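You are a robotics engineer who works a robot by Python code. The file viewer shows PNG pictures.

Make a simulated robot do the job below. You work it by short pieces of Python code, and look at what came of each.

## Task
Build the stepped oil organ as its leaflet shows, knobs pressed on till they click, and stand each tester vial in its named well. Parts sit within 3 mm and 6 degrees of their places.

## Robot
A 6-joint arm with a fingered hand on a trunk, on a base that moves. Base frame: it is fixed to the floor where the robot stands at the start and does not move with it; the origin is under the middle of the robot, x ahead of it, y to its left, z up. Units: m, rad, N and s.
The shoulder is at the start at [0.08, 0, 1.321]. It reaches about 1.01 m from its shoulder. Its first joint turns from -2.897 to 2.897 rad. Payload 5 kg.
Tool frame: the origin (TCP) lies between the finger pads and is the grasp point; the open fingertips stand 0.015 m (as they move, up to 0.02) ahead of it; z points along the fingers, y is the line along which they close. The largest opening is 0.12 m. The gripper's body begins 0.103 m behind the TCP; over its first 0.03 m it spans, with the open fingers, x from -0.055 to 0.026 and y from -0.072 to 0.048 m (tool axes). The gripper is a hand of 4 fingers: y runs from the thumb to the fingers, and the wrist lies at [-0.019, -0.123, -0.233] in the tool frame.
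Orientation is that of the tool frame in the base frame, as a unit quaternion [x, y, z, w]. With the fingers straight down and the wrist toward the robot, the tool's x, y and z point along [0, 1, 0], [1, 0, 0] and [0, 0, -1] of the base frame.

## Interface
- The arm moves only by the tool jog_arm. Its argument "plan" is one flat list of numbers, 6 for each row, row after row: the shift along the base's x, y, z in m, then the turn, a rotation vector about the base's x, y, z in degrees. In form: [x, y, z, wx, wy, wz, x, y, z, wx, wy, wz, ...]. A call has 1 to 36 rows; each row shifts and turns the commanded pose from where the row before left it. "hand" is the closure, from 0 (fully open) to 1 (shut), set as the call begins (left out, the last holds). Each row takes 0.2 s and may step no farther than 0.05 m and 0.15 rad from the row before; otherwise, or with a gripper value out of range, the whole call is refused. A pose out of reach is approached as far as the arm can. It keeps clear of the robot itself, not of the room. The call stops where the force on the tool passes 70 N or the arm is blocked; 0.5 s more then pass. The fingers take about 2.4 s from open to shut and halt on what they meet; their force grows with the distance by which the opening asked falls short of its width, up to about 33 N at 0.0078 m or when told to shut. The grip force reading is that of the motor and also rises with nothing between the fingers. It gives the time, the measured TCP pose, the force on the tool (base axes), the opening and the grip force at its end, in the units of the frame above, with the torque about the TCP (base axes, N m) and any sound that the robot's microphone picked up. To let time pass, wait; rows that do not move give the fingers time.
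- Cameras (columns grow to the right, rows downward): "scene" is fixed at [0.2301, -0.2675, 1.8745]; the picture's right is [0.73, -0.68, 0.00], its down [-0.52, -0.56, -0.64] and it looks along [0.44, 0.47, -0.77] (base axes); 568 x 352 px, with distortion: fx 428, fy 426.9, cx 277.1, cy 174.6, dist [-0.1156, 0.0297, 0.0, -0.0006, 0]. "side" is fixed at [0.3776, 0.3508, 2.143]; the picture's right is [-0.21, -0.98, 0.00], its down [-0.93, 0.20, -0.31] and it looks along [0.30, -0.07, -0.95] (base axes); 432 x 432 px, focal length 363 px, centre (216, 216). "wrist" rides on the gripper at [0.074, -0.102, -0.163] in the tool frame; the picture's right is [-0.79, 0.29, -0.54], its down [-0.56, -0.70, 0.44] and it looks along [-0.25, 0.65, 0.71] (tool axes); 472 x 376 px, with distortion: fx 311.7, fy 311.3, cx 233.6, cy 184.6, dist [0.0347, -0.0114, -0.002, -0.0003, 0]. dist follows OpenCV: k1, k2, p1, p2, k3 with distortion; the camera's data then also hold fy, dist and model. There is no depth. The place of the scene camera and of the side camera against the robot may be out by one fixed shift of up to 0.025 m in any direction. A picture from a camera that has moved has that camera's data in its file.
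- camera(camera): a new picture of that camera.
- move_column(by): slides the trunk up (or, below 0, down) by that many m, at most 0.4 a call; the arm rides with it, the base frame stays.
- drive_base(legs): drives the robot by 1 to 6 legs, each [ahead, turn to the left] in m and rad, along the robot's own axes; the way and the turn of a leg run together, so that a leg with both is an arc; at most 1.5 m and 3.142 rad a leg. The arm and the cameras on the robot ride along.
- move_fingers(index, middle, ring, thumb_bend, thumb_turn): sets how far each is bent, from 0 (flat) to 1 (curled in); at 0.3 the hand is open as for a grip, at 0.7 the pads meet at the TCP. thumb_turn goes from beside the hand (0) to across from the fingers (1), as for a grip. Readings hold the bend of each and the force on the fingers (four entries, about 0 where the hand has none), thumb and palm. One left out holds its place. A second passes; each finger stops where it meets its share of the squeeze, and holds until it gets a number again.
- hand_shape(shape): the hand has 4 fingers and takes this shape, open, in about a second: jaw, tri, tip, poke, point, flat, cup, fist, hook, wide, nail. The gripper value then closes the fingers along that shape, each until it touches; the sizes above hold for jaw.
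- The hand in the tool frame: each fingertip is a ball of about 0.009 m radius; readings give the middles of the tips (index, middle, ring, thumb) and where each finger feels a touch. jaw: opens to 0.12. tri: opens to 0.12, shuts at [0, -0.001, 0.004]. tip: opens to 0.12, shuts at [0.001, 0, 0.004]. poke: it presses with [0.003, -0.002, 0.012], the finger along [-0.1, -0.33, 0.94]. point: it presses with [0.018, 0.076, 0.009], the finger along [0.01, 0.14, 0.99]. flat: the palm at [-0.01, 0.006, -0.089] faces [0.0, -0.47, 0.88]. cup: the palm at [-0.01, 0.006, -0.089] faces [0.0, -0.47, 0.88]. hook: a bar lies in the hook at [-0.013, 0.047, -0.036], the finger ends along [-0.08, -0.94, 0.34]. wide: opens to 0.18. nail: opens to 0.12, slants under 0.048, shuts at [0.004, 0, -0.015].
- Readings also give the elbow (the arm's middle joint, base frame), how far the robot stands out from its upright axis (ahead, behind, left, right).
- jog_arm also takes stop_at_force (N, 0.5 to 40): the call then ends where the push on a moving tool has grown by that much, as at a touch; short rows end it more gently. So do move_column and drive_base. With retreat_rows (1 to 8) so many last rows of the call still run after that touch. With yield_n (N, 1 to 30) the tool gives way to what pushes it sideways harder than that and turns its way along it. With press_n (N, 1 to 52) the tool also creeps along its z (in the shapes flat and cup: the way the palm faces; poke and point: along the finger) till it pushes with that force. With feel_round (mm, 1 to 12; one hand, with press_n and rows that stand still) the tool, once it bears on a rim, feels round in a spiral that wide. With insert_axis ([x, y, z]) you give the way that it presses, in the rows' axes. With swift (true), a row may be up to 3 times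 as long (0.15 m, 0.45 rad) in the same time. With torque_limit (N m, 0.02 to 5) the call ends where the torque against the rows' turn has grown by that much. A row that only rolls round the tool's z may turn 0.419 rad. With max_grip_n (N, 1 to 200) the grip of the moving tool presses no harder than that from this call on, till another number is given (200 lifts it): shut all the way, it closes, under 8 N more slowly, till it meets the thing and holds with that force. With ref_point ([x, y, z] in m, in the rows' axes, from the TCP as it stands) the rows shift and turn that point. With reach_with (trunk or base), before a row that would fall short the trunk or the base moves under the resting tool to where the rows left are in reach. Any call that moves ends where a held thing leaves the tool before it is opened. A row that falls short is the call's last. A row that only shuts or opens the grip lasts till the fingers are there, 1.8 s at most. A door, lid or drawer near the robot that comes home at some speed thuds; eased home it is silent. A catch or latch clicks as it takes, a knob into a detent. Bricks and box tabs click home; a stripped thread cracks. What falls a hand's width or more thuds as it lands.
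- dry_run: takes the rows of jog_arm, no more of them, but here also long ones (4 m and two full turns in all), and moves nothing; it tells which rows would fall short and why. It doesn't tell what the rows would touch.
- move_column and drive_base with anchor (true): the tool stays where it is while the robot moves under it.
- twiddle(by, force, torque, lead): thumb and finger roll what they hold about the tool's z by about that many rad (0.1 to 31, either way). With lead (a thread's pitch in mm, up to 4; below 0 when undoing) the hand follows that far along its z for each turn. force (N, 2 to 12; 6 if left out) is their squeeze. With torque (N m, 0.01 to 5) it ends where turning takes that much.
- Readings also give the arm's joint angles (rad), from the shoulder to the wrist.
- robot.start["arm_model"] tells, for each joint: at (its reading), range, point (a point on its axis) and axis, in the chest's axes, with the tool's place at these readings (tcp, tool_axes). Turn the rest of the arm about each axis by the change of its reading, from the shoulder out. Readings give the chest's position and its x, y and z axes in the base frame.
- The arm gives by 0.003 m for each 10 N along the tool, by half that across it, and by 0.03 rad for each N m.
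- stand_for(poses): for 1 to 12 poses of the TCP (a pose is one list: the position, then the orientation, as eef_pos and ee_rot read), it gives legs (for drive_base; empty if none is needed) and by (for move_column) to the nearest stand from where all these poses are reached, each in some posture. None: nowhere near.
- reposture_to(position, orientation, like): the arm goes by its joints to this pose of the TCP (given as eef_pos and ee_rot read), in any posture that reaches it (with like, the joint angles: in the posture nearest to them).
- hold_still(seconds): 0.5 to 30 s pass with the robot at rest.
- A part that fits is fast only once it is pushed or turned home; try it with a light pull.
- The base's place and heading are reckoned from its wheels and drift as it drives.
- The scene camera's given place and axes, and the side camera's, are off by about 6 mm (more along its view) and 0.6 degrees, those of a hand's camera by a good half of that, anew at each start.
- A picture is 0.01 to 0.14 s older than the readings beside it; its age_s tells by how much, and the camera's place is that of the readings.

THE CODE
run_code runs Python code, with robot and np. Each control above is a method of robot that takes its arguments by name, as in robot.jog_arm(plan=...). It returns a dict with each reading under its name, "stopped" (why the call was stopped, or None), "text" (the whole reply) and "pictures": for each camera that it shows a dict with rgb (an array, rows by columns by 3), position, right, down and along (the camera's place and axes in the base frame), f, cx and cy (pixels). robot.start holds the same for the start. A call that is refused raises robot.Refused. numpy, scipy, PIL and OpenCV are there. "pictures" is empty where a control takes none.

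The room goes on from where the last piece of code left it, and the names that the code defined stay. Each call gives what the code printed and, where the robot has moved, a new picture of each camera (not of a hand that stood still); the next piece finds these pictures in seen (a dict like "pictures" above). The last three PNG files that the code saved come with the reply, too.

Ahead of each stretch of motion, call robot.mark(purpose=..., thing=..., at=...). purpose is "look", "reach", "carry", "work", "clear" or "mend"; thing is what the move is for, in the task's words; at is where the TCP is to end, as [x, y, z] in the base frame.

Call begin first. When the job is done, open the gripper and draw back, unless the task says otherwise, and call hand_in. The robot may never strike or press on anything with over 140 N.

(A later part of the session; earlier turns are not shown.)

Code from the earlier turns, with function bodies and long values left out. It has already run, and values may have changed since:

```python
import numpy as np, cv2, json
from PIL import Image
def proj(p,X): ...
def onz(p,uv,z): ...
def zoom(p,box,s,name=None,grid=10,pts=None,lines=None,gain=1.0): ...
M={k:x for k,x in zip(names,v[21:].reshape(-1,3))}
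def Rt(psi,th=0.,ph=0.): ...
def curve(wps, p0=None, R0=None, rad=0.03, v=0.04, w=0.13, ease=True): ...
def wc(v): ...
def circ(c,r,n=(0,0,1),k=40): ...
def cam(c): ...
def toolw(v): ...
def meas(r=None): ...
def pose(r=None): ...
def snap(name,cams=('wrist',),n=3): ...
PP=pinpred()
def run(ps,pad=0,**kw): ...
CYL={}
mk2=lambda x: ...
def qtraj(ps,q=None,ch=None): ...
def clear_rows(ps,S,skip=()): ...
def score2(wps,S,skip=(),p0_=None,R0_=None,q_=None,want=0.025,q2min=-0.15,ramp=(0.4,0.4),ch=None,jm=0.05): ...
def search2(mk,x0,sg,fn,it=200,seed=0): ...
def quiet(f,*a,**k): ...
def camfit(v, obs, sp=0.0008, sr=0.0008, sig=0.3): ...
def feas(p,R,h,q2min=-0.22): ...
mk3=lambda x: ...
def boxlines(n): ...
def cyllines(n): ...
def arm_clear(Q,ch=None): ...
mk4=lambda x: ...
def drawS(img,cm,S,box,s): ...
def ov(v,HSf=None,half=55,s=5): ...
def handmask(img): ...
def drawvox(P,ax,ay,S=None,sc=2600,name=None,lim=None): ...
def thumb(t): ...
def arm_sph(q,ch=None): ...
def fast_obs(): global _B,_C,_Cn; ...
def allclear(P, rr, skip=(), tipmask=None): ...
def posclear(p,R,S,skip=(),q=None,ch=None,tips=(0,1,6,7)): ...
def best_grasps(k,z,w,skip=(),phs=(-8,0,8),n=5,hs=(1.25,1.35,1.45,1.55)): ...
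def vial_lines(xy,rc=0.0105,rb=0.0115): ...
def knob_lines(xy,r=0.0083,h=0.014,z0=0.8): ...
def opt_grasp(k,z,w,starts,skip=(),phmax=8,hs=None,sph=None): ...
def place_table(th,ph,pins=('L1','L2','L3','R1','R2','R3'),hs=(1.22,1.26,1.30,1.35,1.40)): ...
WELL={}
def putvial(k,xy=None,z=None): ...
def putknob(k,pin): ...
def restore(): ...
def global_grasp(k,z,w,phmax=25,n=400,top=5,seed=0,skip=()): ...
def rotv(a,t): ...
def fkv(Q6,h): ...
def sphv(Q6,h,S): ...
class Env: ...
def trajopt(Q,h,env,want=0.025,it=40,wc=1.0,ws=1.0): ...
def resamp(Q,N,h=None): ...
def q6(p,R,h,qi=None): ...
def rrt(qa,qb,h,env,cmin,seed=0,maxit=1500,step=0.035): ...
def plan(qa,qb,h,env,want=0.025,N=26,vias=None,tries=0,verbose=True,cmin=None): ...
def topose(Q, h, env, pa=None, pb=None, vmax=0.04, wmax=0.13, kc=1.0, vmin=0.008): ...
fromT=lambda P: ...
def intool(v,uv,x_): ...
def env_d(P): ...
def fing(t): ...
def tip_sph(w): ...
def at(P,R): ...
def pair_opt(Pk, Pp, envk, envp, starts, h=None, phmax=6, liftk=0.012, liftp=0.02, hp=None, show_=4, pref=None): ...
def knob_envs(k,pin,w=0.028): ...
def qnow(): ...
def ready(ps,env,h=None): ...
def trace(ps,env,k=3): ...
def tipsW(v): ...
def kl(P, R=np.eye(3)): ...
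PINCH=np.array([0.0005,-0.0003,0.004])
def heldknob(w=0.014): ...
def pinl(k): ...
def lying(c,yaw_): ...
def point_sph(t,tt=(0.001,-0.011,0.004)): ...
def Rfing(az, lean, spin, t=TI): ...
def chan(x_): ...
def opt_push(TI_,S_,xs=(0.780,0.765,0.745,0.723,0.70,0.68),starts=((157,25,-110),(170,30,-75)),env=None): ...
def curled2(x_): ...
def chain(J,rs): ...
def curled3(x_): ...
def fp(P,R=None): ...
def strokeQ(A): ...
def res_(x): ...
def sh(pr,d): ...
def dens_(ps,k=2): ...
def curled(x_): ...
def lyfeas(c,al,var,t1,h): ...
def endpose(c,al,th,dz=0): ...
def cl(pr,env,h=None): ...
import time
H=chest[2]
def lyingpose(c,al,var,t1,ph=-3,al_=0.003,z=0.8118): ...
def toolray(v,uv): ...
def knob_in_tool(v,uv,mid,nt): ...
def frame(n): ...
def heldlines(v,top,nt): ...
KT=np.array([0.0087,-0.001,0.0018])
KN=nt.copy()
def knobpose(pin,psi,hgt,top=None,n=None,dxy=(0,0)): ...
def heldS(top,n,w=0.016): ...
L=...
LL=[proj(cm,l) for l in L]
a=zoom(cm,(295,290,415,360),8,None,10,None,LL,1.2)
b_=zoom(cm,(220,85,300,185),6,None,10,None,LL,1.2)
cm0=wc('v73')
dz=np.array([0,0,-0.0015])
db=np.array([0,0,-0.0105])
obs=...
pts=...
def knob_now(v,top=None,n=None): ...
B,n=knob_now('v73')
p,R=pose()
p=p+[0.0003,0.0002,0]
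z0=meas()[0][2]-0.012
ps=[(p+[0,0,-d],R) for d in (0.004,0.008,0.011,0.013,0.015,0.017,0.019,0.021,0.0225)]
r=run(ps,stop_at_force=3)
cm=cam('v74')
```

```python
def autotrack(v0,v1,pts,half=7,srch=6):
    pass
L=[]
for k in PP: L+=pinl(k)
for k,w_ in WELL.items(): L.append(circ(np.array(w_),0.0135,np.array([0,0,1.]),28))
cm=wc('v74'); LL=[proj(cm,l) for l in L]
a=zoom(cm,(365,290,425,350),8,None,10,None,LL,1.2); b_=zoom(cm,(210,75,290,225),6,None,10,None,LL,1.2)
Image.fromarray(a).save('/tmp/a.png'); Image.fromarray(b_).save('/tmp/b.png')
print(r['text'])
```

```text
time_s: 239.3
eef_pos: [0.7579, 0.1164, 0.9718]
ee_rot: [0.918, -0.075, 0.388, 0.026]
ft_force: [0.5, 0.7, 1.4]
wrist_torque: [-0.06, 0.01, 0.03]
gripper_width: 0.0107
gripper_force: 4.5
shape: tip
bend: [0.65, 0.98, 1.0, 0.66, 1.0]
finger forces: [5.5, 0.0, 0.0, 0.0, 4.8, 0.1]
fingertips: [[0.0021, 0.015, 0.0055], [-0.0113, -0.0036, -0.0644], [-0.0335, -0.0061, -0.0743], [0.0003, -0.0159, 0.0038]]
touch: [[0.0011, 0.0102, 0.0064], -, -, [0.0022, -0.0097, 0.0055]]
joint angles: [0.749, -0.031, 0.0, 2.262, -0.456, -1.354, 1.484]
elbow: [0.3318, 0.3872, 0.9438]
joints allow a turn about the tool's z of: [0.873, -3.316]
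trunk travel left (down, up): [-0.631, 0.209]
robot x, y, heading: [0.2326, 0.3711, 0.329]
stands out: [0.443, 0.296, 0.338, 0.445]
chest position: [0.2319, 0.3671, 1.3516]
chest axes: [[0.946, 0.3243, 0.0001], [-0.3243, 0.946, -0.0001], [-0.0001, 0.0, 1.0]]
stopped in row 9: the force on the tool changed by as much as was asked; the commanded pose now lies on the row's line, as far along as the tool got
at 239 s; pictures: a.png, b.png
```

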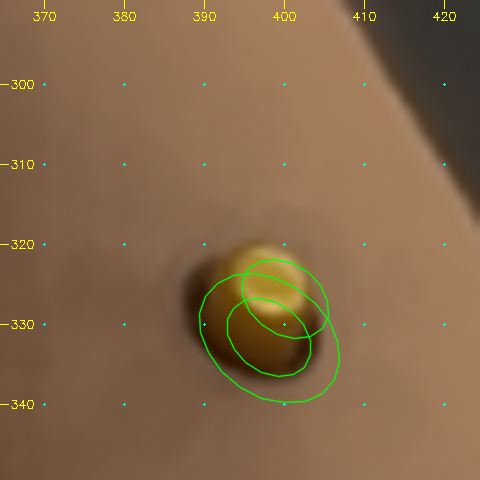

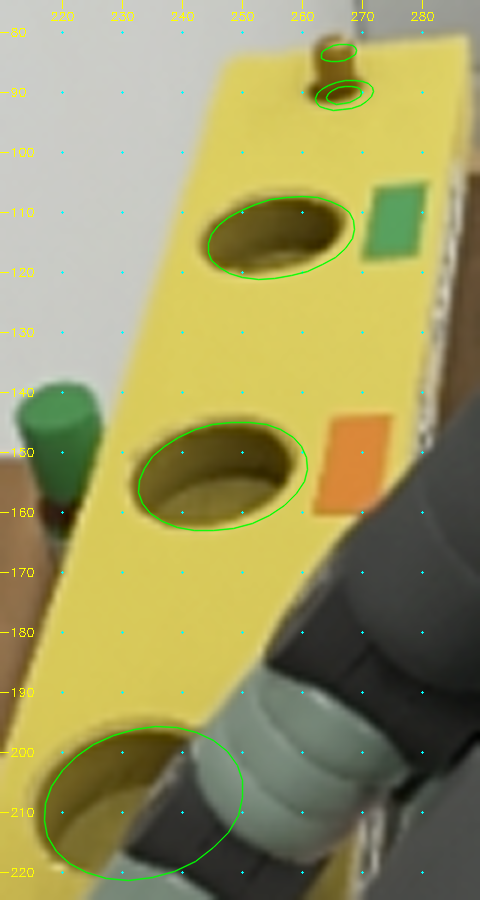

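```python
eP=Env(tip_sph(0.0),skip=('k6',),bias=[(('pinL3','yelsh','sideL3'),[0,1,2,6,7,8],0.02)])
top3=PP['L3']+[0,0,0.0065]
for ps_ in (-100,-85,-70):
  print(ps_,[(th,round(cl(at(top3+[0,0,0.02],Rt(ps_,th,0)),eP))) for th in (0,10,20,30,45)])
print(robot.start['text'][:1500])
```

```text
-100 [(0, -99), (10, -99), (20, 36), (30, 36), (45, 36)]
-85 [(0, -99), (10, 36), (20, 36), (30, 36), (45, 36)]
-70 [(0, 31), (10, 36), (20, 36), (30, 36), (45, 34)]
time_s: 0.0
eef_pos: [0.6702, -0.2505, 1.1]
ee_rot: [0.707, 0.707, 0.0, 0.0]
ft_force: [-0.2, -0.7, 0.5]
wrist_torque: [-0.01, 0.01, 0.0]
gripper_width: 0.1198
gripper_force: 0.0
shape: jaw
bend: [0.3, 0.3, 0.3, 0.3, 0.97]
finger forces: [0.1, 0.1, 0.0, 0.0, 0.0, 0.0]
fingertips: [[0.0089, 0.0681, 0.0041], [-0.0137, 0.0688, 0.0054], [-0.0357, 0.0682, 0.0], [0.0001, -0.0697, 0.0015]]
joint angles: [0.524, 0.812, 0.0, 1.758, 0.333, -1.97, -0.298]
elbow: [0.3582, -0.1611, 1.0692]
trunk travel left (down, up): [-0.6, 0.24]
robot x, y, heading: [-0.0014, -0.0028, -0.005]
stands out: [0.761, 0.296, 0.338, 0.338]
chest position: [-0.0006, -0.0004, 1.3216]
chest axes: [[1.0, 0.0, -0.0001], [0.0, 1.0, 0.0001], [0.0001, -0.0001, 1.0]]
at 239 s; pictures: none, as the robot has not moved
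```

```python
p,R=pose(); Pp=p+R@PINCH
Rp=Rt(-98,25,0); ax=PP['L3'][:2]+[0.0007,-0.0002]
ps=[(p+[0,0,0.001],R),(p+[0,0,0.003],R)]+curve([at(np.r_[ax,Pp[2]+0.027],Rp)],p0=p+[0,0,0.003],R0=R,v=0.012)
r=run(ps,hand=0.8)
r=run([pose()]*2,hand=1.0); print(r['fingertips'],r['finger forces'])
o=snap('v75',('wrist','scene'),4); cm=cam('v75')
Image.fromarray(zoom(cm,(170,200,290,320),7,None,10,proj(cm,tipsW('v75')),[proj(cm,L) for L in kl(PP['L3']+[0,0,-0.008])],1.3)).save('/tmp/a.png')
```

```text
t 241.0 stop: None p [0.7621 0.1157 0.9996] ang [-98.01  24.73  -0.05] F [0.1, 0.2, 0.1] T [0.01, 0.03, 0.01] w 0.0225 gf 0.0
    meas-cmd [-0.2 -0.2 -0.2] [0.08 0.26 0.01]
t 242.5 stop: None p [0.762  0.1157 0.9994] ang [-97.99  24.77  -0.05] F [0.1, 0.4, -0.2] T [0.02, 0.02, -0.03] w 0.0 gf 6.0
    mean force : [-0.12, 0.03, -0.13]
    meas-cmd [-0.4 -0.2 -0.4] [0.08 0.22 0.03]
[[0.0028, 0.0049, 0.0054], [-0.0111, -0.004, -0.0585], [-0.033, -0.0082, -0.0686], [-0.0001, -0.0094, 0.0035]] [0.0, 0.1, 0.1, 0.0, 0.1, 0.0]
at 242 s; pictures: scene, wrist, side, a.png
```

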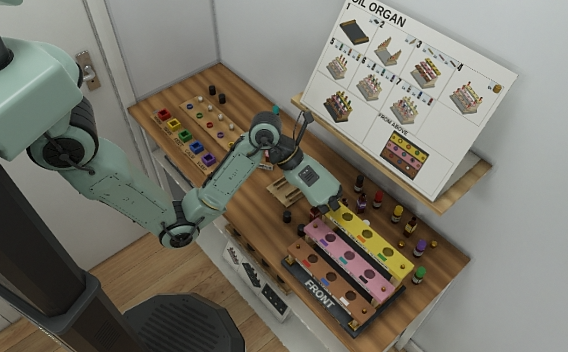

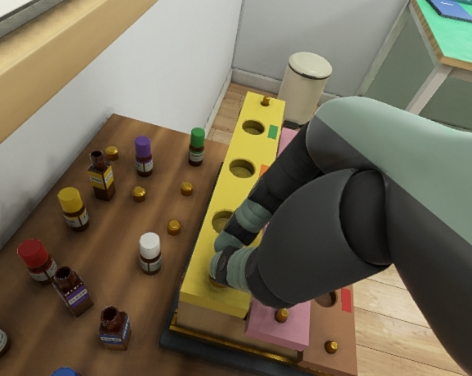

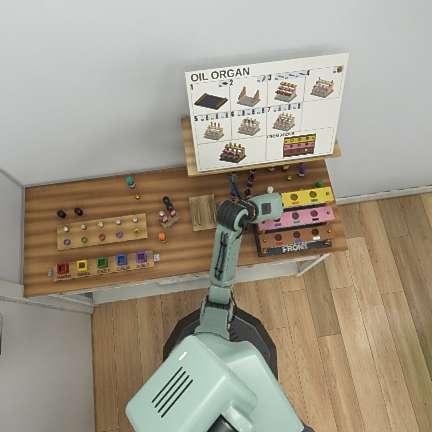

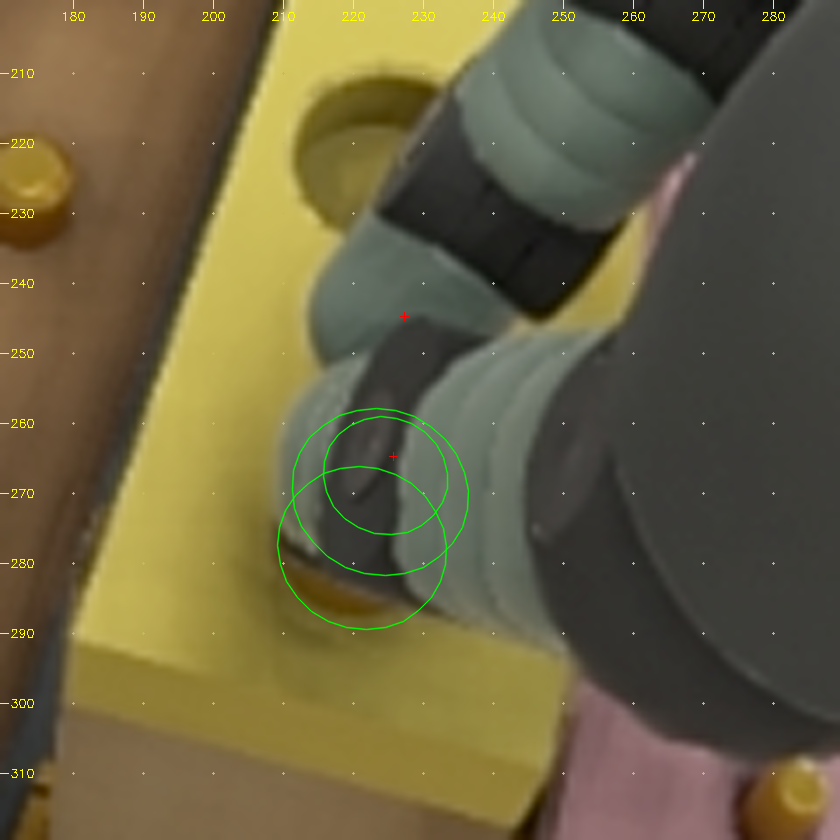

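```python
p,R=pose(); zP=p[2]
r=run([(p+[0,0,-d],R) for d in (0.004,0.007,0.009,0.011,0.0125,0.014,0.0155,0.017,0.0185,0.02)],stop_at_force=12)
print(r['text']); print('down',zP-meas()[0][2])
```

```text
t 245.5 stop: stopped in row 10: the force on the tool changed by as much as was asked; the commanded pose now lies on the row's line, as far along as the tool got p [0.7624 0.1142 0.9871] ang [-97.99  25.42  -0.18] F [0.7, 0.5, 3.1] T [0.02, -0.01, -0.02] w 0.0 gf 6.1
    heard : snap
    meas-cmd [0. 0. 0.] [0. 0. 0.]
time_s: 245.5
eef_pos: [0.7623, 0.1142, 0.9872]
ee_rot: [0.973, -0.069, 0.22, 0.016]
ft_force: [0.7, 0.5, 3.1]
wrist_torque: [0.02, -0.01, -0.02]
gripper_width: 0.0
gripper_force: 6.1
shape: tip
bend: [0.69, 0.98, 1.0, 0.7, 1.0]
finger forces: [0.1, 0.0, 0.0, 0.1, 0.0, 0.1]
fingertips: [[0.0028, 0.0049, 0.0054], [-0.0113, -0.0039, -0.0639], [-0.0321, -0.0068, -0.0725], [0.0, -0.009, 0.0024]]
joint angles: [0.709, 0.22, 0.0, 2.185, -0.543, -1.789, 1.19]
elbow: [0.4219, 0.3442, 0.964]
joints allow a turn about the tool's z of: [0.349, -2.793]
trunk travel left (down, up): [-0.631, 0.209]
robot x, y, heading: [0.2326, 0.3711, 0.329]
stands out: [0.483, 0.296, 0.338, 0.446]
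chest position: [0.2317, 0.3673, 1.3516]
chest axes: [[0.946, 0.3243, 0.0002], [-0.3243, 0.946, -0.0003], [-0.0003, 0.0002, 1.0]]
heard: snap
stopped in row 10: the force on the tool changed by as much as was asked; the commanded pose now lies on the row's line, as far along as the tool got
down 0.012661304238381077
at 245 s; pictures: scene, wrist, side
```

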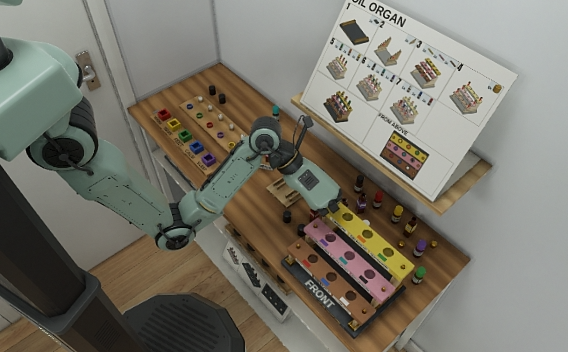

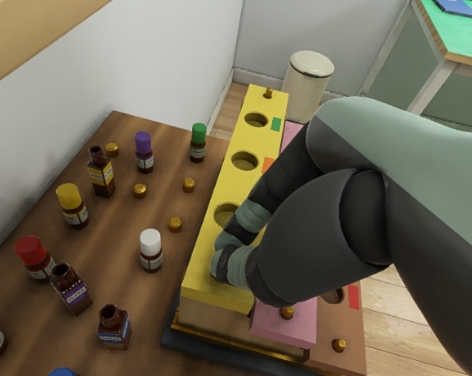

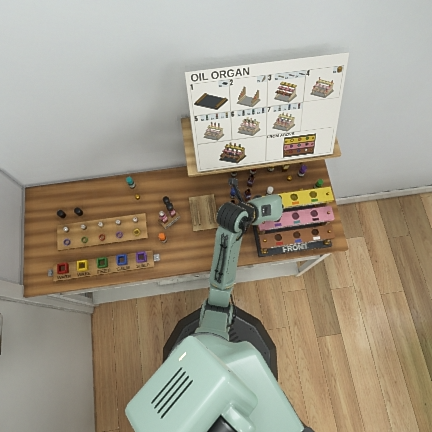

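```python
p,R=pose(); Rp=Rt(-98,25,0)
pk=at(np.r_[ax,0.9558+0.0135],Rp)
r=run([(p+[0,0,0.002],Rp)]*3+[(pk[0]+[0,0,d],Rp) for d in (0.011,0.005,0.001,0)],hand=0.79,stop_at_force=5)
r=run([pose()]*3,hand=1.0,max_grip_n=6); print(r['fingertips'],r['finger forces'])
p,R=pose()
r=run([(p+[0,0,d],R) for d in (0.001,0.002,0.003,0.004)],stop_at_force=3); print(r['fingertips'],r['finger forces'],meas()[0]-p)
o=snap('v76',('wrist',),3); cm=cam('v76')
Image.fromarray(zoom(cm,(170,200,290,320),7,None,10,proj(cm,tipsW('v76')),[proj(cm,L) for L in kl(PP['L3']+[0,0,-0.0105])],1.3)).save('/tmp/a.png')
```

```text
t 247.3 stop: None p [0.7621 0.1167 0.9732] ang [-97.82  24.42   0.41] F [1.1, -1.1, 4.5] T [-0.11, -0.02, 0.03] w 0.0245 gf 0.1
    touch : [[-0.0048, 0.0226, 0.014], None, None, None]
    meas-cmd [-0.2  0.8  0.5] [-0.29  0.63  0.01]
t 249.2 stop: None p [0.7617 0.1167 0.9732] ang [-97.85  24.4    0.44] F [-0.3, -0.3, 4.3] T [-0.08, 0.0, -0.01] w 0.0106 gf 6.3
    mean force : [0.06, -0.92, 4.65]
    touch : [[-0.0011, 0.0075, 0.0086], None, None, [0.0009, -0.013, 0.0042]]
    meas-cmd [-0.6  0.8  0.5] [-0.31  0.65 -0.04]
[[0.0018, 0.0108, 0.0054], [-0.0107, -0.0039, -0.066], [-0.0336, -0.0065, -0.0733], [0.0008, -0.0203, 0.0039]] [10.2, 0.0, 0.0, 0.1, 6.7, 0.0]
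t 250.8 stop: stopped in row 4: the force on the tool changed by as much as was asked; the commanded pose now lies on the row's line, as far along as the tool got p [0.763  0.1167 0.974 ] ang [-97.84  24.27   0.19] F [0.3, -0.3, -0.1] T [0.02, 0.0, 0.0] w 0.0084 gf 4.1
    touch : [[0.0018, 0.0053, 0.0061], None, None, [0.0013, -0.0131, 0.0036]]
    meas-cmd [0. 0. 0.] [0. 0. 0.]
[[0.0022, 0.0119, 0.0055], [-0.0108, -0.005, -0.0646], [-0.0336, -0.0065, -0.0733], [0.0008, -0.0203, 0.0039]] [4.8, 0.1, 0.0, 0.0, 4.6, 0.0] [0.0006 0.0008 0.0013]
at 251 s; pictures: scene, wrist, side, a.png
```

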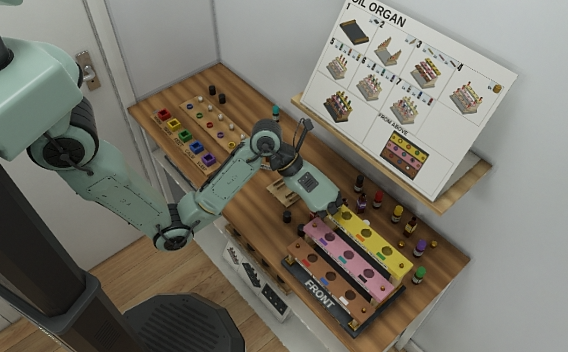

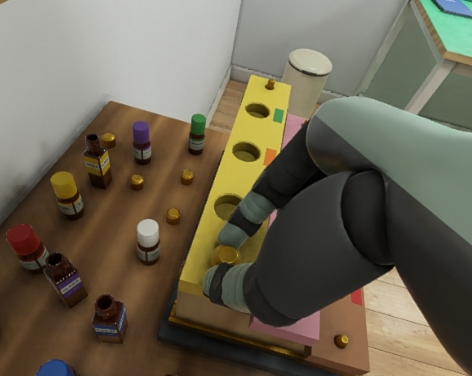

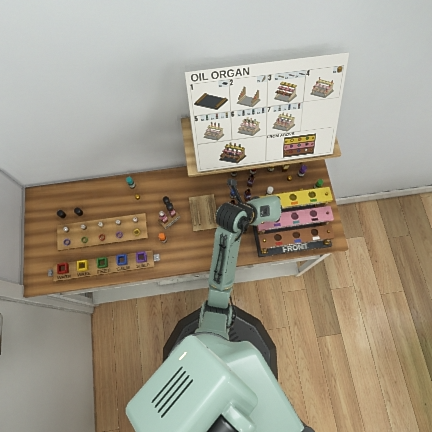

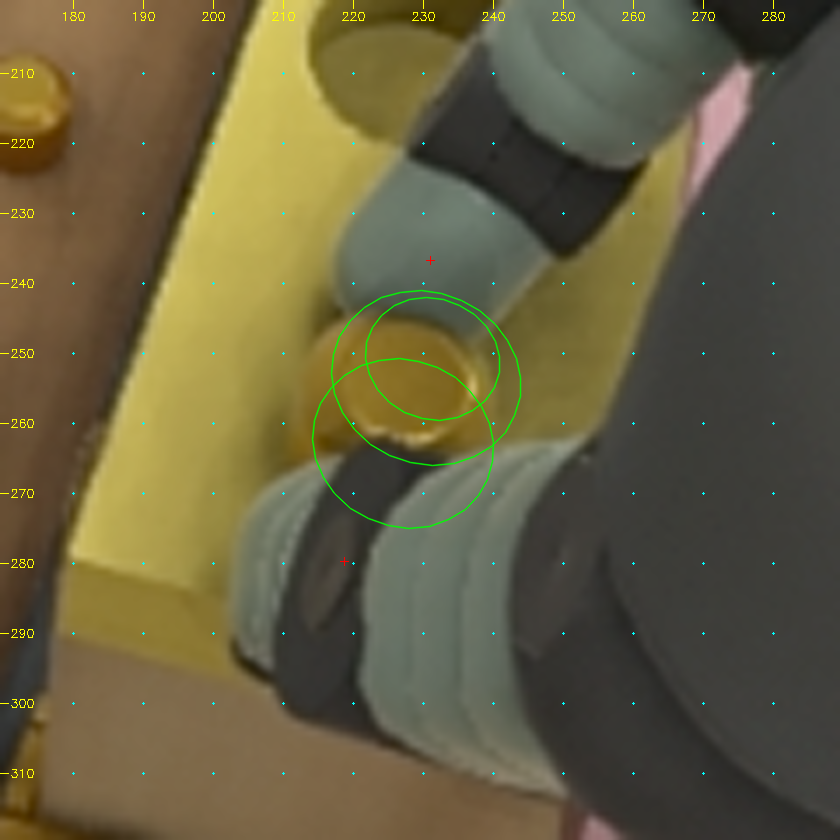

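```python
def orgl():
    L=[]
    for k in PP: L+=pinl(k)
    for k,w_ in WELL.items(): L.append(circ(np.array(w_),0.0135,np.array([0,0,1.]),28))
    return L
cm=wc('v76'); LL=[proj(cm,l) for l in orgl()]
for k in ('k1','k2','k3','k4'): LL+=[proj(cm,l) for l in kl(np.r_[CYL[k][:2],0.8])]
for k in ('white','yellow','red','purple','green'): LL.append(proj(cm,circ(M[k],0.011,np.array([0,0,1.]),28)))
Image.fromarray(zoom(cm,(50,70,300,260),5,None,10,None,LL,1.2)).save('/tmp/a.png')
Image.fromarray(zoom(cm,(240,290,380,376),7,None,10,None,LL+[proj(cm,l) for l in boxlines('pink')],1.2)).save('/tmp/b.png')
```

```text
at 251 s; pictures: a.png, b.png
```

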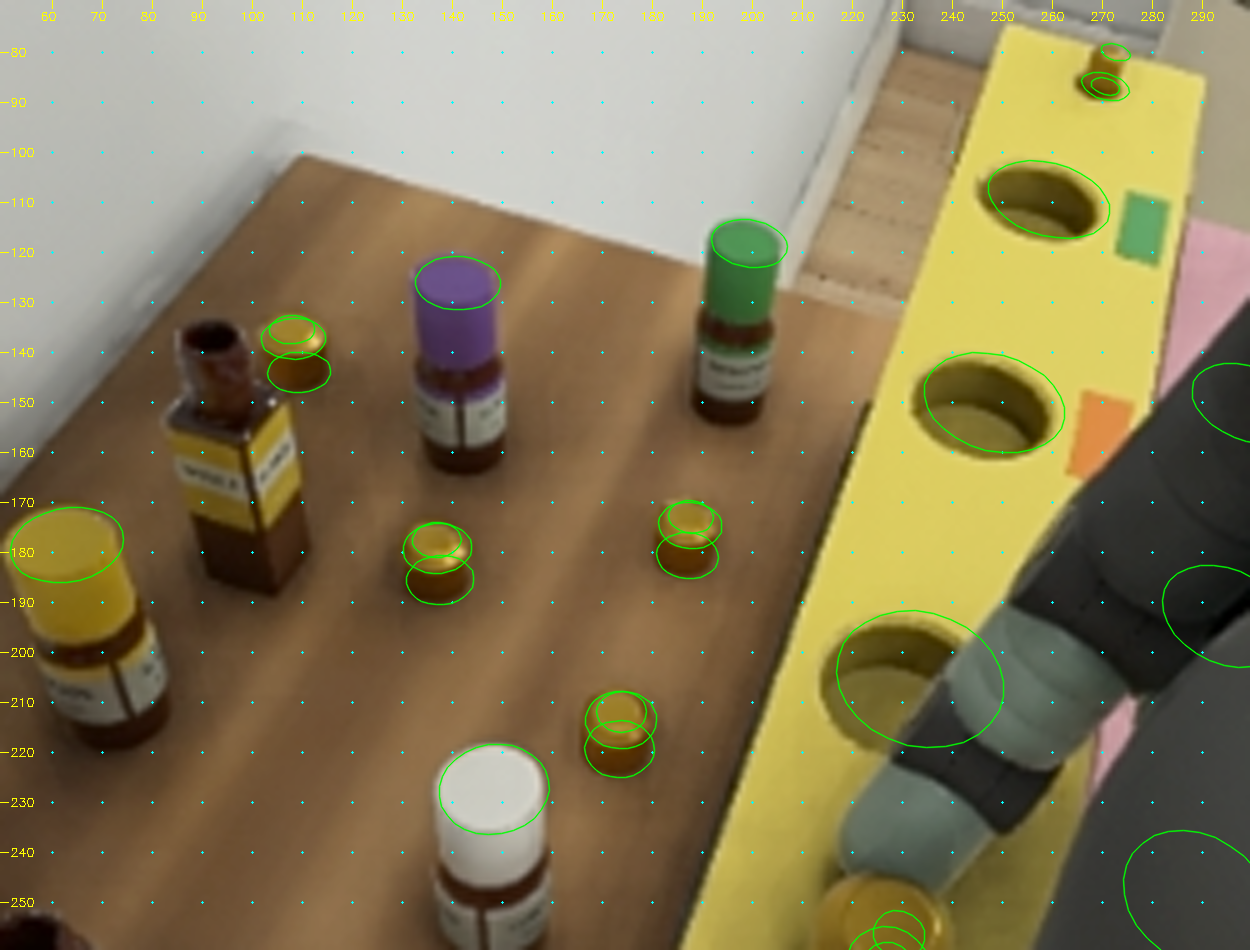

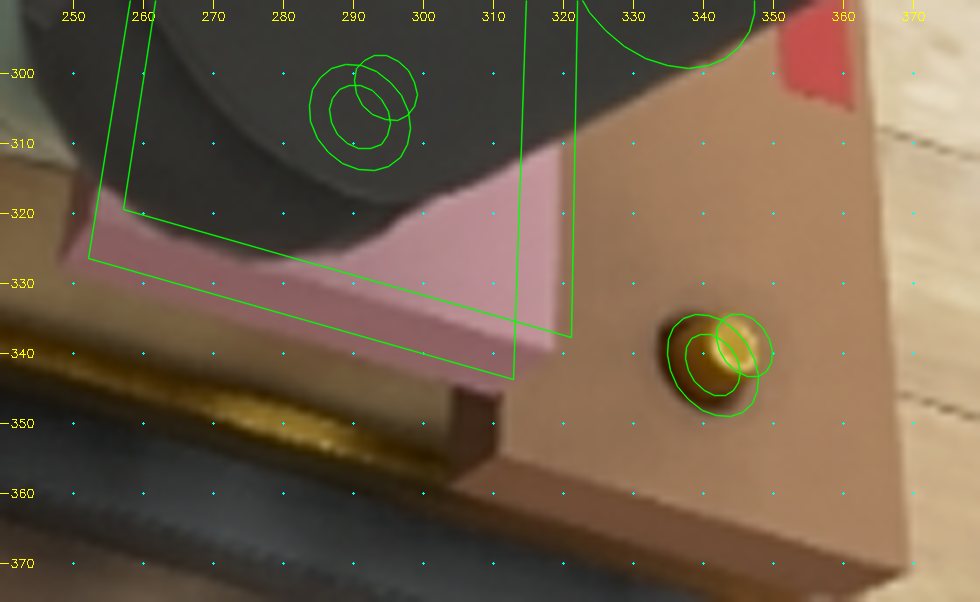

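```python
p,R=pose()
r=run([(p+[0,0,d],R) for d in (0.001,0.002,0.003,0.004)],stop_at_force=2.5); print(r['fingertips'],r['finger forces'],meas()[0]-p)
o=snap('v77',('wrist',),3); cm=cam('v77')
Image.fromarray(zoom(cm,(170,200,290,320),7,None,10,proj(cm,tipsW('v77')),None,1.3)).save('/tmp/a.png')
```

```text
t 251.9 stop: stopped in row 3: the force on the tool changed by as much as was asked; the commanded pose now lies on the row's line, as far along as the tool got p [0.7626 0.1163 0.9741] ang [-97.91  24.3    0.12] F [-0.9, -0.7, -1.1] T [0.0, -0.01, 0.01] w 0.0101 gf 4.0
    touch : [[0.0026, 0.0047, 0.0045], None, None, [-0.0002, -0.013, 0.0034]]
    meas-cmd [0. 0. 0.] [0. 0. 0.]
[[0.0021, 0.0109, 0.0068], [-0.0117, -0.0037, -0.0657], [-0.0336, -0.0065, -0.0733], [0.0008, -0.0203, 0.0039]] [4.8, 0.0, 0.1, 0.1, 4.6, 0.0] [-0.0003 -0.0004  0.0001]
at 252 s; pictures: scene, wrist, side, a.png
```

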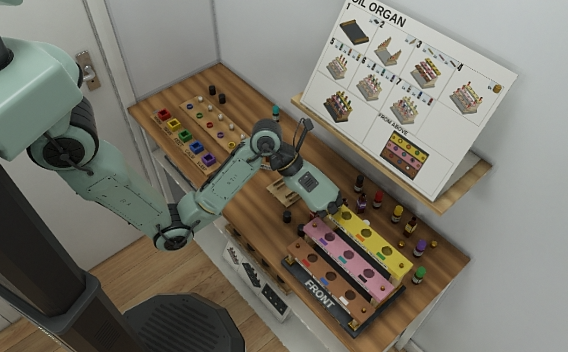

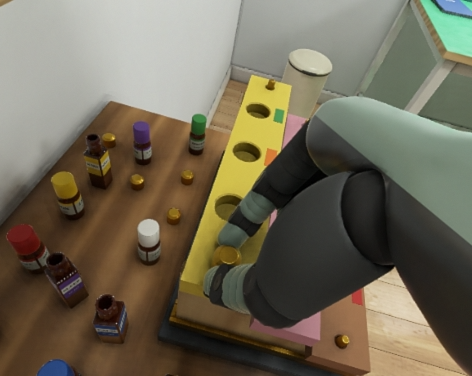

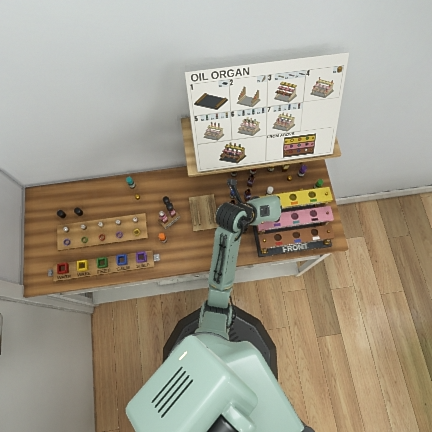

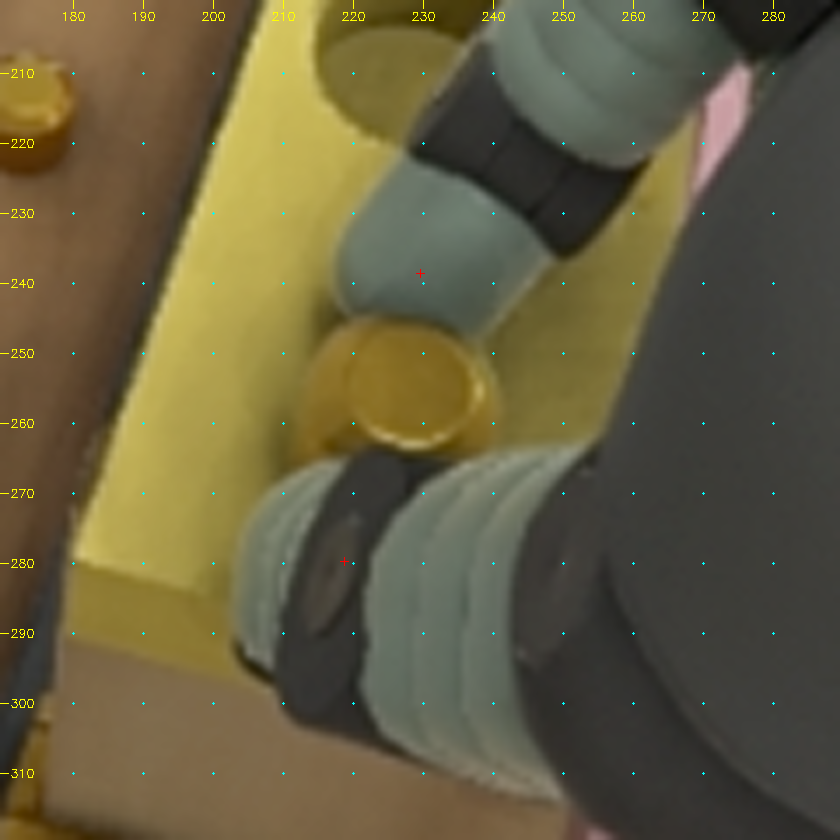

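```python
PP['L3']=PP['L3']+[0.001,0.001,0]
putknob('k6','L3'); ZK=0.8128
def kP(k): return np.r_[CYL[k][:2],ZK]
def pP(pin): return PP[pin]+[0,0,-0.0105+(ZK-0.8)]
for k,pin,st_ in (('k2','L2',[(-112,25,2,-95),(-100,20,2,-90)]),('k2','L1',[(-112,25,2,-95)]),('k5','L1',[(-80,10,2,-93)]),('k5','L2',[(-80,10,2,-93)])):
    ek,ep=knob_envs(k,pin,0.028); print(k,pin)
    pair_opt(kP(k),pP(pin),ek,ep,st_,h=H,pref=lambda x:0.1*abs(x[2]-2),show_=2)
```

```text
k2 L2
   (np.float64(13.9), [-112.5, 20.6, 2.0, -91.2], 1.352, np.float64(10.8), np.float64(22.0), [(10.8, 'sqY', 1, 6), (10.8, 'purpleb', 1, 0)], [(22.0, 'yelsh', 1, 0), (22.0, 'sideL3', 0, 6)])
   (np.float64(13.9), [-112.5, 20.0, 2.0, -91.2], 1.352, np.float64(10.8), np.float64(22.0), [(10.8, 'purpleb', 1, 0), (10.8, 'sqY', 1, 6)], [(22.0, 'sideL3', 0, 6), (22.0, 'yelsh', 1, 0)])
k2 L1
   (np.float64(13.9), [-112.5, 20.6, 2.0, -91.7], 1.352, np.float64(10.8), np.float64(22.1), [(10.8, 'purpleb', 1, 0), (10.8, 'sqY', 1, 6)], [(22.1, 'pink', 1, 0), (22.1, 'sideL2', 0, 6)])
k5 L1
   (np.float64(23.9), [-92.5, 5.3, -2.6, -92.5], 1.352, np.float64(21.3), np.float64(21.4), [(21.3, 'table', 0, 8), (30.6, 'tealb', 1, 6)], [(21.4, 'brown', 0, 0), (21.4, 'pink', 0, 2)])
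k5 L2
   (np.float64(23.7), [-79.8, 10.5, -2.9, -90.6], 1.352, np.float64(21.2), np.float64(21.2), [(21.2, 'table', 0, 8), (35.6, 'tealb', 0, 6)], [(21.3, 'pink', 0, 0), (21.3, 'yelsh', 1, 0)])
at 252 s; pictures: none, as the robot has not moved
```

```python
Rk=Rt(-112.5,21,2); pk=at(kP('k2'),Rk); pre=(pk[0]+[0,0,0.024],Rk)
eA=Env(tip_sph(0.029)); ek,ep=knob_envs('k2','L2',0.029)
print([round(cl((pk[0]+[0,0,d],Rk),ek),1) for d in (0,0.012,0.024,0.04,0.06,0.08)],ek.rep(q6(pk[0]+[0,0,0.06],Rk,H)[None],H,3))
p,R=pose(); up=(p+[0,0,0.025],R)
t0=time.time()
Q=plan(q6(*up,H),q6(*pre,H),H,Env(tip_sph(0.029),skip=('k2',)),want=0.022,tries=3)
print(time.time()-t0)
ps=[(p,R),(p+[0,0,0.002],R),(p+[0,0,0.01],R),(p+[0,0,0.019],R)]+topose(Q,H,Env(tip_sph(0.029),skip=('k2',)),up,pre); ready(ps,Env(tip_sph(0.029),skip=('k2','k6'))); trace(ps,eA,2)
```

```text
[np.float64(10.1), np.float64(10.6), np.float64(10.6), np.float64(6.0), np.float64(-13.0), np.float64(-27.6)] [(-13.0, 'leaflet', 0, 56), (12.9, 'purple', 0, 0), (13.0, 'sqY', 0, 6)]
   init 2 cost 0.1702 min 10.6
   init 60 cost 0.1699 min 10.6
   init 58 cost 0.1699 min 10.6
   init 64 cost 0.1699 min 10.6
   [(10.6, 'purpleb', 99, 0), (10.8, 'sqY', 99, 6), (11.7, 'purple', 99, 0), (15.4, 'k6', 0, 6), (20.1, 'leaflet', 29, 37)]
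23.854703664779663
rows 24 ik 0.0000 dry True [(4.6, 'yelsh', 0, 0), (9.0, 'pinL3', 0, 6), (10.8, 'purpleb', 95, 0), (10.9, 'sqY', 95, 6)]
   0 [0.763 0.116 0.974] [-97.91  24.3    0.12] 3
   2 [0.763 0.116 0.984] [-97.91  24.3    0.12] 5
   4 [0.77  0.116 1.002] [-95.22  25.16   2.  ] 18
   6 [0.796 0.111 1.002] [-83.16  25.98  11.81] 24
   8 [0.819 0.097 0.987] [-71.41  22.08  23.05] 23
   10 [0.837 0.082 0.969] [-66.98  17.36  28.67] 21
   12 [0.859 0.063 0.949] [-69.15  13.95  29.5 ] 22
   14 [0.878 0.038 0.92 ] [-76.42  12.48  26.93] 21
   16 [0.886 0.016 0.892] [-84.89  13.18  22.8 ] 21
   18 [ 0.886 -0.005  0.868] [-94.46  15.05  16.42] 22
   20 [ 0.887 -0.026  0.85 ] [-104.1    17.5     9.08] 21
   22 [ 0.892 -0.045  0.842] [-110.94   20.22    3.39] 15
   23 [ 0.894 -0.05   0.84 ] [-112.5   21.     2. ] 11
at 252 s; pictures: scene, wrist, side
```

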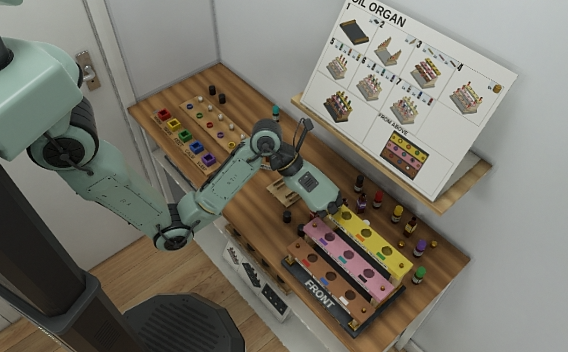

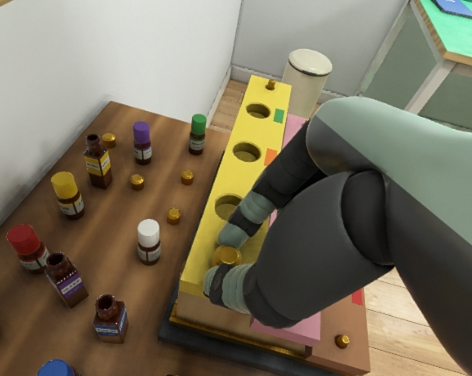

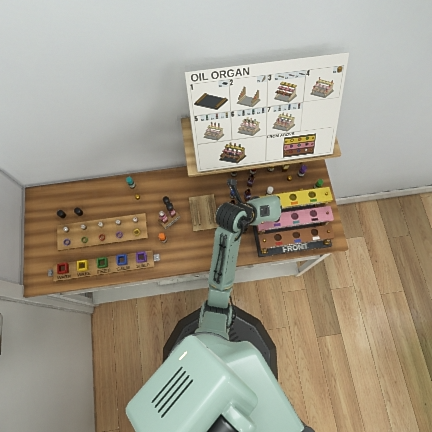

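```python
robot.mark(purpose='clear',thing='brass knob',at=[float(x) for x in up[0]])
r=run(ps[:4],hand=0.76)
robot.mark(purpose='reach',thing='brass knob',at=[float(x) for x in pk[0]])
r=run(ps[4:],pad=1)
def kview(v,k,gain=1.3,s=8):
    cm=cam(v); c_=np.r_[CYL[k][:2],0.8]; u=proj(cm,c_+[0,0,0.017])[0]; b=(int(u[0])-35,int(u[1])-30,int(u[0])+35,int(u[1])+35); print('top at',np.round(u,1))
    Image.fromarray(np.hstack([zoom(cm,b,s,None,5,None,None,gain),zoom(cm,b,s,None,0,proj(cm,tipsW(v)),[proj(cm,L) for L in kl(c_)],gain)])).save('/tmp/a.png'); return u
o=snap('v78',('wrist',),4); u=kview('v78','k2')
```

```text
t 254.1 stop: None p [0.7615 0.1171 0.9933] ang [-97.9   24.33   0.19] F [-0.8, 0.5, 0.4] T [0.0, -0.02, -0.03] w 0.0258 gf 0.1
    meas-cmd [-1.1  0.8  0.2] [-0.07 -0.03 -0.02]
t 258.7 stop: None p [ 0.8934 -0.0505  0.8401] ang [-112.74   20.93    2.06] F [-0.4, 0.6, 0.1] T [-0.01, 0.03, -0.03] w 0.0258 gf 0.0
    meas-cmd [-0.7 -0.4 -0.2] [-0.03  0.08 -0.26]
top at [221.6 266.6]
at 259 s; pictures: scene, wrist, side, a.png
```

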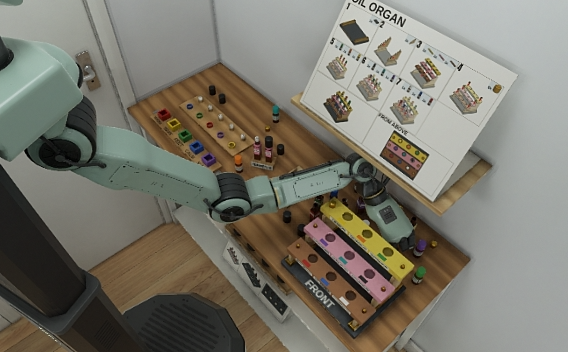

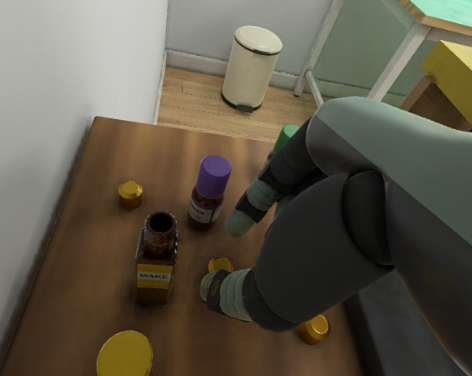

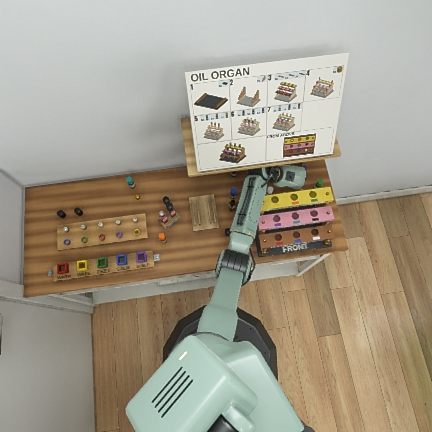

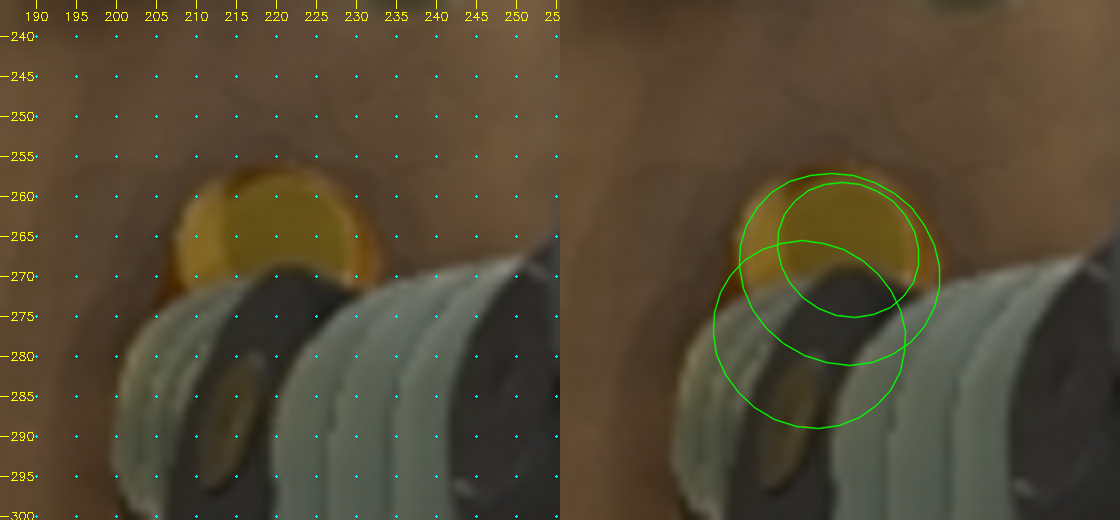

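```python
def descend(k,v,du,Rk,zk=None):
    cm=cam(v); u=proj(cm,np.r_[CYL[k][:2],0.817])[0]+du; c_=onz(cm,u,0.817)[:2]; print('knob',np.round(c_,4),'shift',np.round((c_-CYL[k][:2])*1000,1))
    pk=at(np.r_[c_,zk or ZK],Rk); e=meas()[0]-pose()[0]; pk=(pk[0]-np.r_[e[:2]*0.5,0],Rk); d0=pose()[0][2]-pk[0][2]
    r=run([(pk[0]+[0,0,z_],Rk) for z_ in (d0*0.75,d0*0.45,d0*0.2,0.002,0.0)],stop_at_force=2,pad=1); print(r['fingertips'],r['finger forces'])
    return pk,r
pk,r=descend('k2','v78',[-0.4,-1.0],Rk)
o=snap('v79',('wrist',),3); u=kview('v79','k2'); print(np.round(tipsW('v79'),4)[[0,3]])
```

```text
knob [ 0.8961 -0.0513] shift [ 0.2 -0.7]
t 260.7 stop: stopped in row 6: the force on the tool changed by as much as was asked; the commanded pose now lies on the row's line, as far along as the tool got p [ 0.8943 -0.0496  0.817 ] ang [-112.68   20.93    2.  ] F [0.2, 0.1, -0.3] T [0.03, -0.01, -0.02] w 0.0286 gf 0.1
    meas-cmd [0. 0. 0.] [0. 0. 0.]
[[0.0011, 0.0235, 0.0059], [-0.0117, -0.0047, -0.0556], [-0.0332, -0.0086, -0.0653], [0.0005, -0.0242, 0.0032]] [0.1, 0.0, 0.0, 0.1, 0.1, 0.0]
top at [230.3 249.1]
[[ 0.8878 -0.0726  0.8126]
 [ 0.9054 -0.0281  0.8134]]
at 261 s; pictures: scene, wrist, side, a.png
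```

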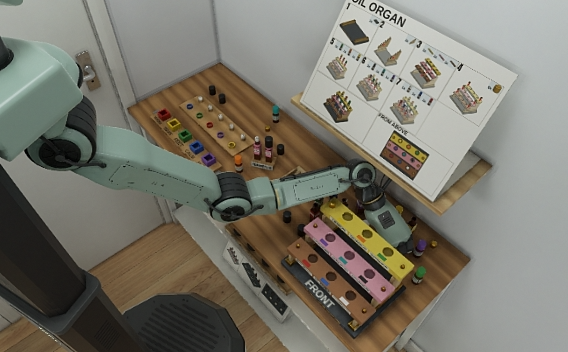

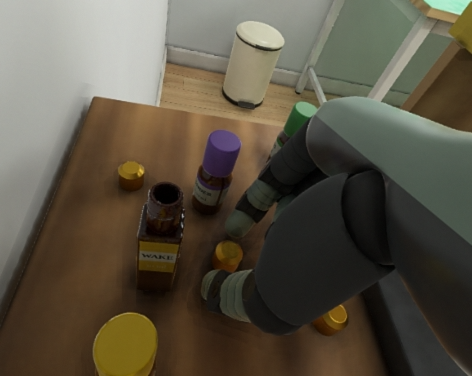

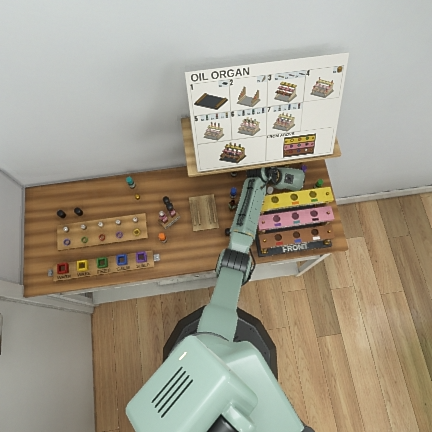

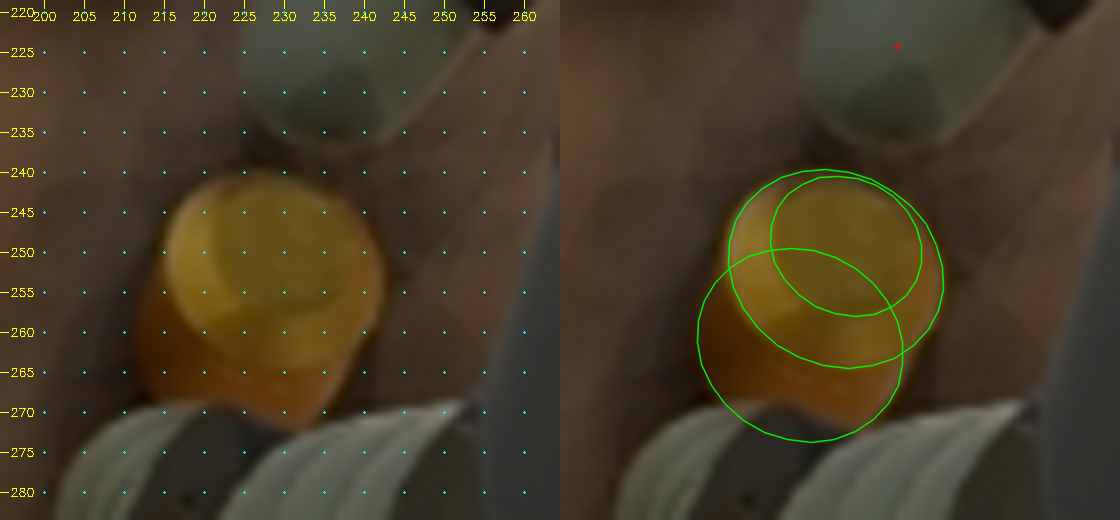

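```python
def pinch_lift(name,F=6,dz=0.010):
    r=run([pose()]*3,hand=1.0,max_grip_n=F); print(r['fingertips'],r['finger forces'])
    o=snap(name+'a',('wrist',),3)
    p,R=pose()
    if r['finger forces'][0]>1.5 and r['finger forces'][4]>1.5:
        r=run([(p+[0,0,z_*dz],R) for z_ in (0.2,0.6,1)],pad=1); print(r['fingertips'],r['finger forces'])
    o=snap(name,('wrist',),4); return r
def hview(v,top,n,gain=1.5):
    cm=cam(v); b=(200,222,256,278)
    Image.fromarray(np.hstack([zoom(cm,b,10,None,5,None,None,gain),zoom(cm,b,10,None,0,proj(cm,tipsW(v)),heldlines(v,top,n),gain)])).save('/tmp/a.png')
    p,R=toolw(v); print('top px',np.round(proj(cm,p+R@top)[0],1))
r=pinch_lift('v80')
p0,R0=toolw('v80a'); KT=(np.r_[CYL['k2'][:2],0.817]-p0)@R0; KN=R0[2].copy(); print(KT,KN); hview('v80',KT,KN)
```

```text
t 262.6 stop: None p [ 0.8945 -0.0497  0.8172] ang [-112.68   20.95    2.02] F [-0.5, 0.5, 0.6] T [-0.02, -0.01, 0.03] w 0.0111 gf 6.3
    mean force : [-0.23, -0.14, 0.11]
    touch : [[0.0016, 0.0061, 0.0048], None, None, [0.0007, -0.0102, 0.0035]]
    meas-cmd [ 0.2 -0.   0.3] [-0.02 -0.02 -0.  ]
[[0.0022, 0.0127, 0.0054], [-0.0105, -0.0034, -0.0669], [-0.0331, -0.0065, -0.0767], [-0.0003, -0.0186, 0.0035]] [5.7, 0.0, 0.0, 0.1, 5.9, 0.0]
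t 263.6 stop: None p [ 0.8944 -0.0503  0.8266] ang [-112.7    20.98    2.03] F [-0.2, 0.4, 0.2] T [-0.04, -0.01, 0.02] w 0.0111 gf 5.8
    touch : [[0.0028, 0.0064, 0.0053], None, None, [-0.0001, -0.0109, 0.0037]]
    meas-cmd [ 0.1 -0.7 -0.4] [-0.04 -0.04 -0.03]
[[0.0022, 0.0127, 0.0054], [-0.0116, -0.0014, -0.0691], [-0.0339, -0.0058, -0.0777], [-0.0003, -0.0186, 0.0035]] [5.7, 0.0, 0.1, 0.1, 5.7, 0.1]
[0.0015 0.0003 0.0008] [ 0.3576  0.0329 -0.9333]
top px [230.5 249.4]
at 264 s; pictures: scene, wrist, side, a.png
```

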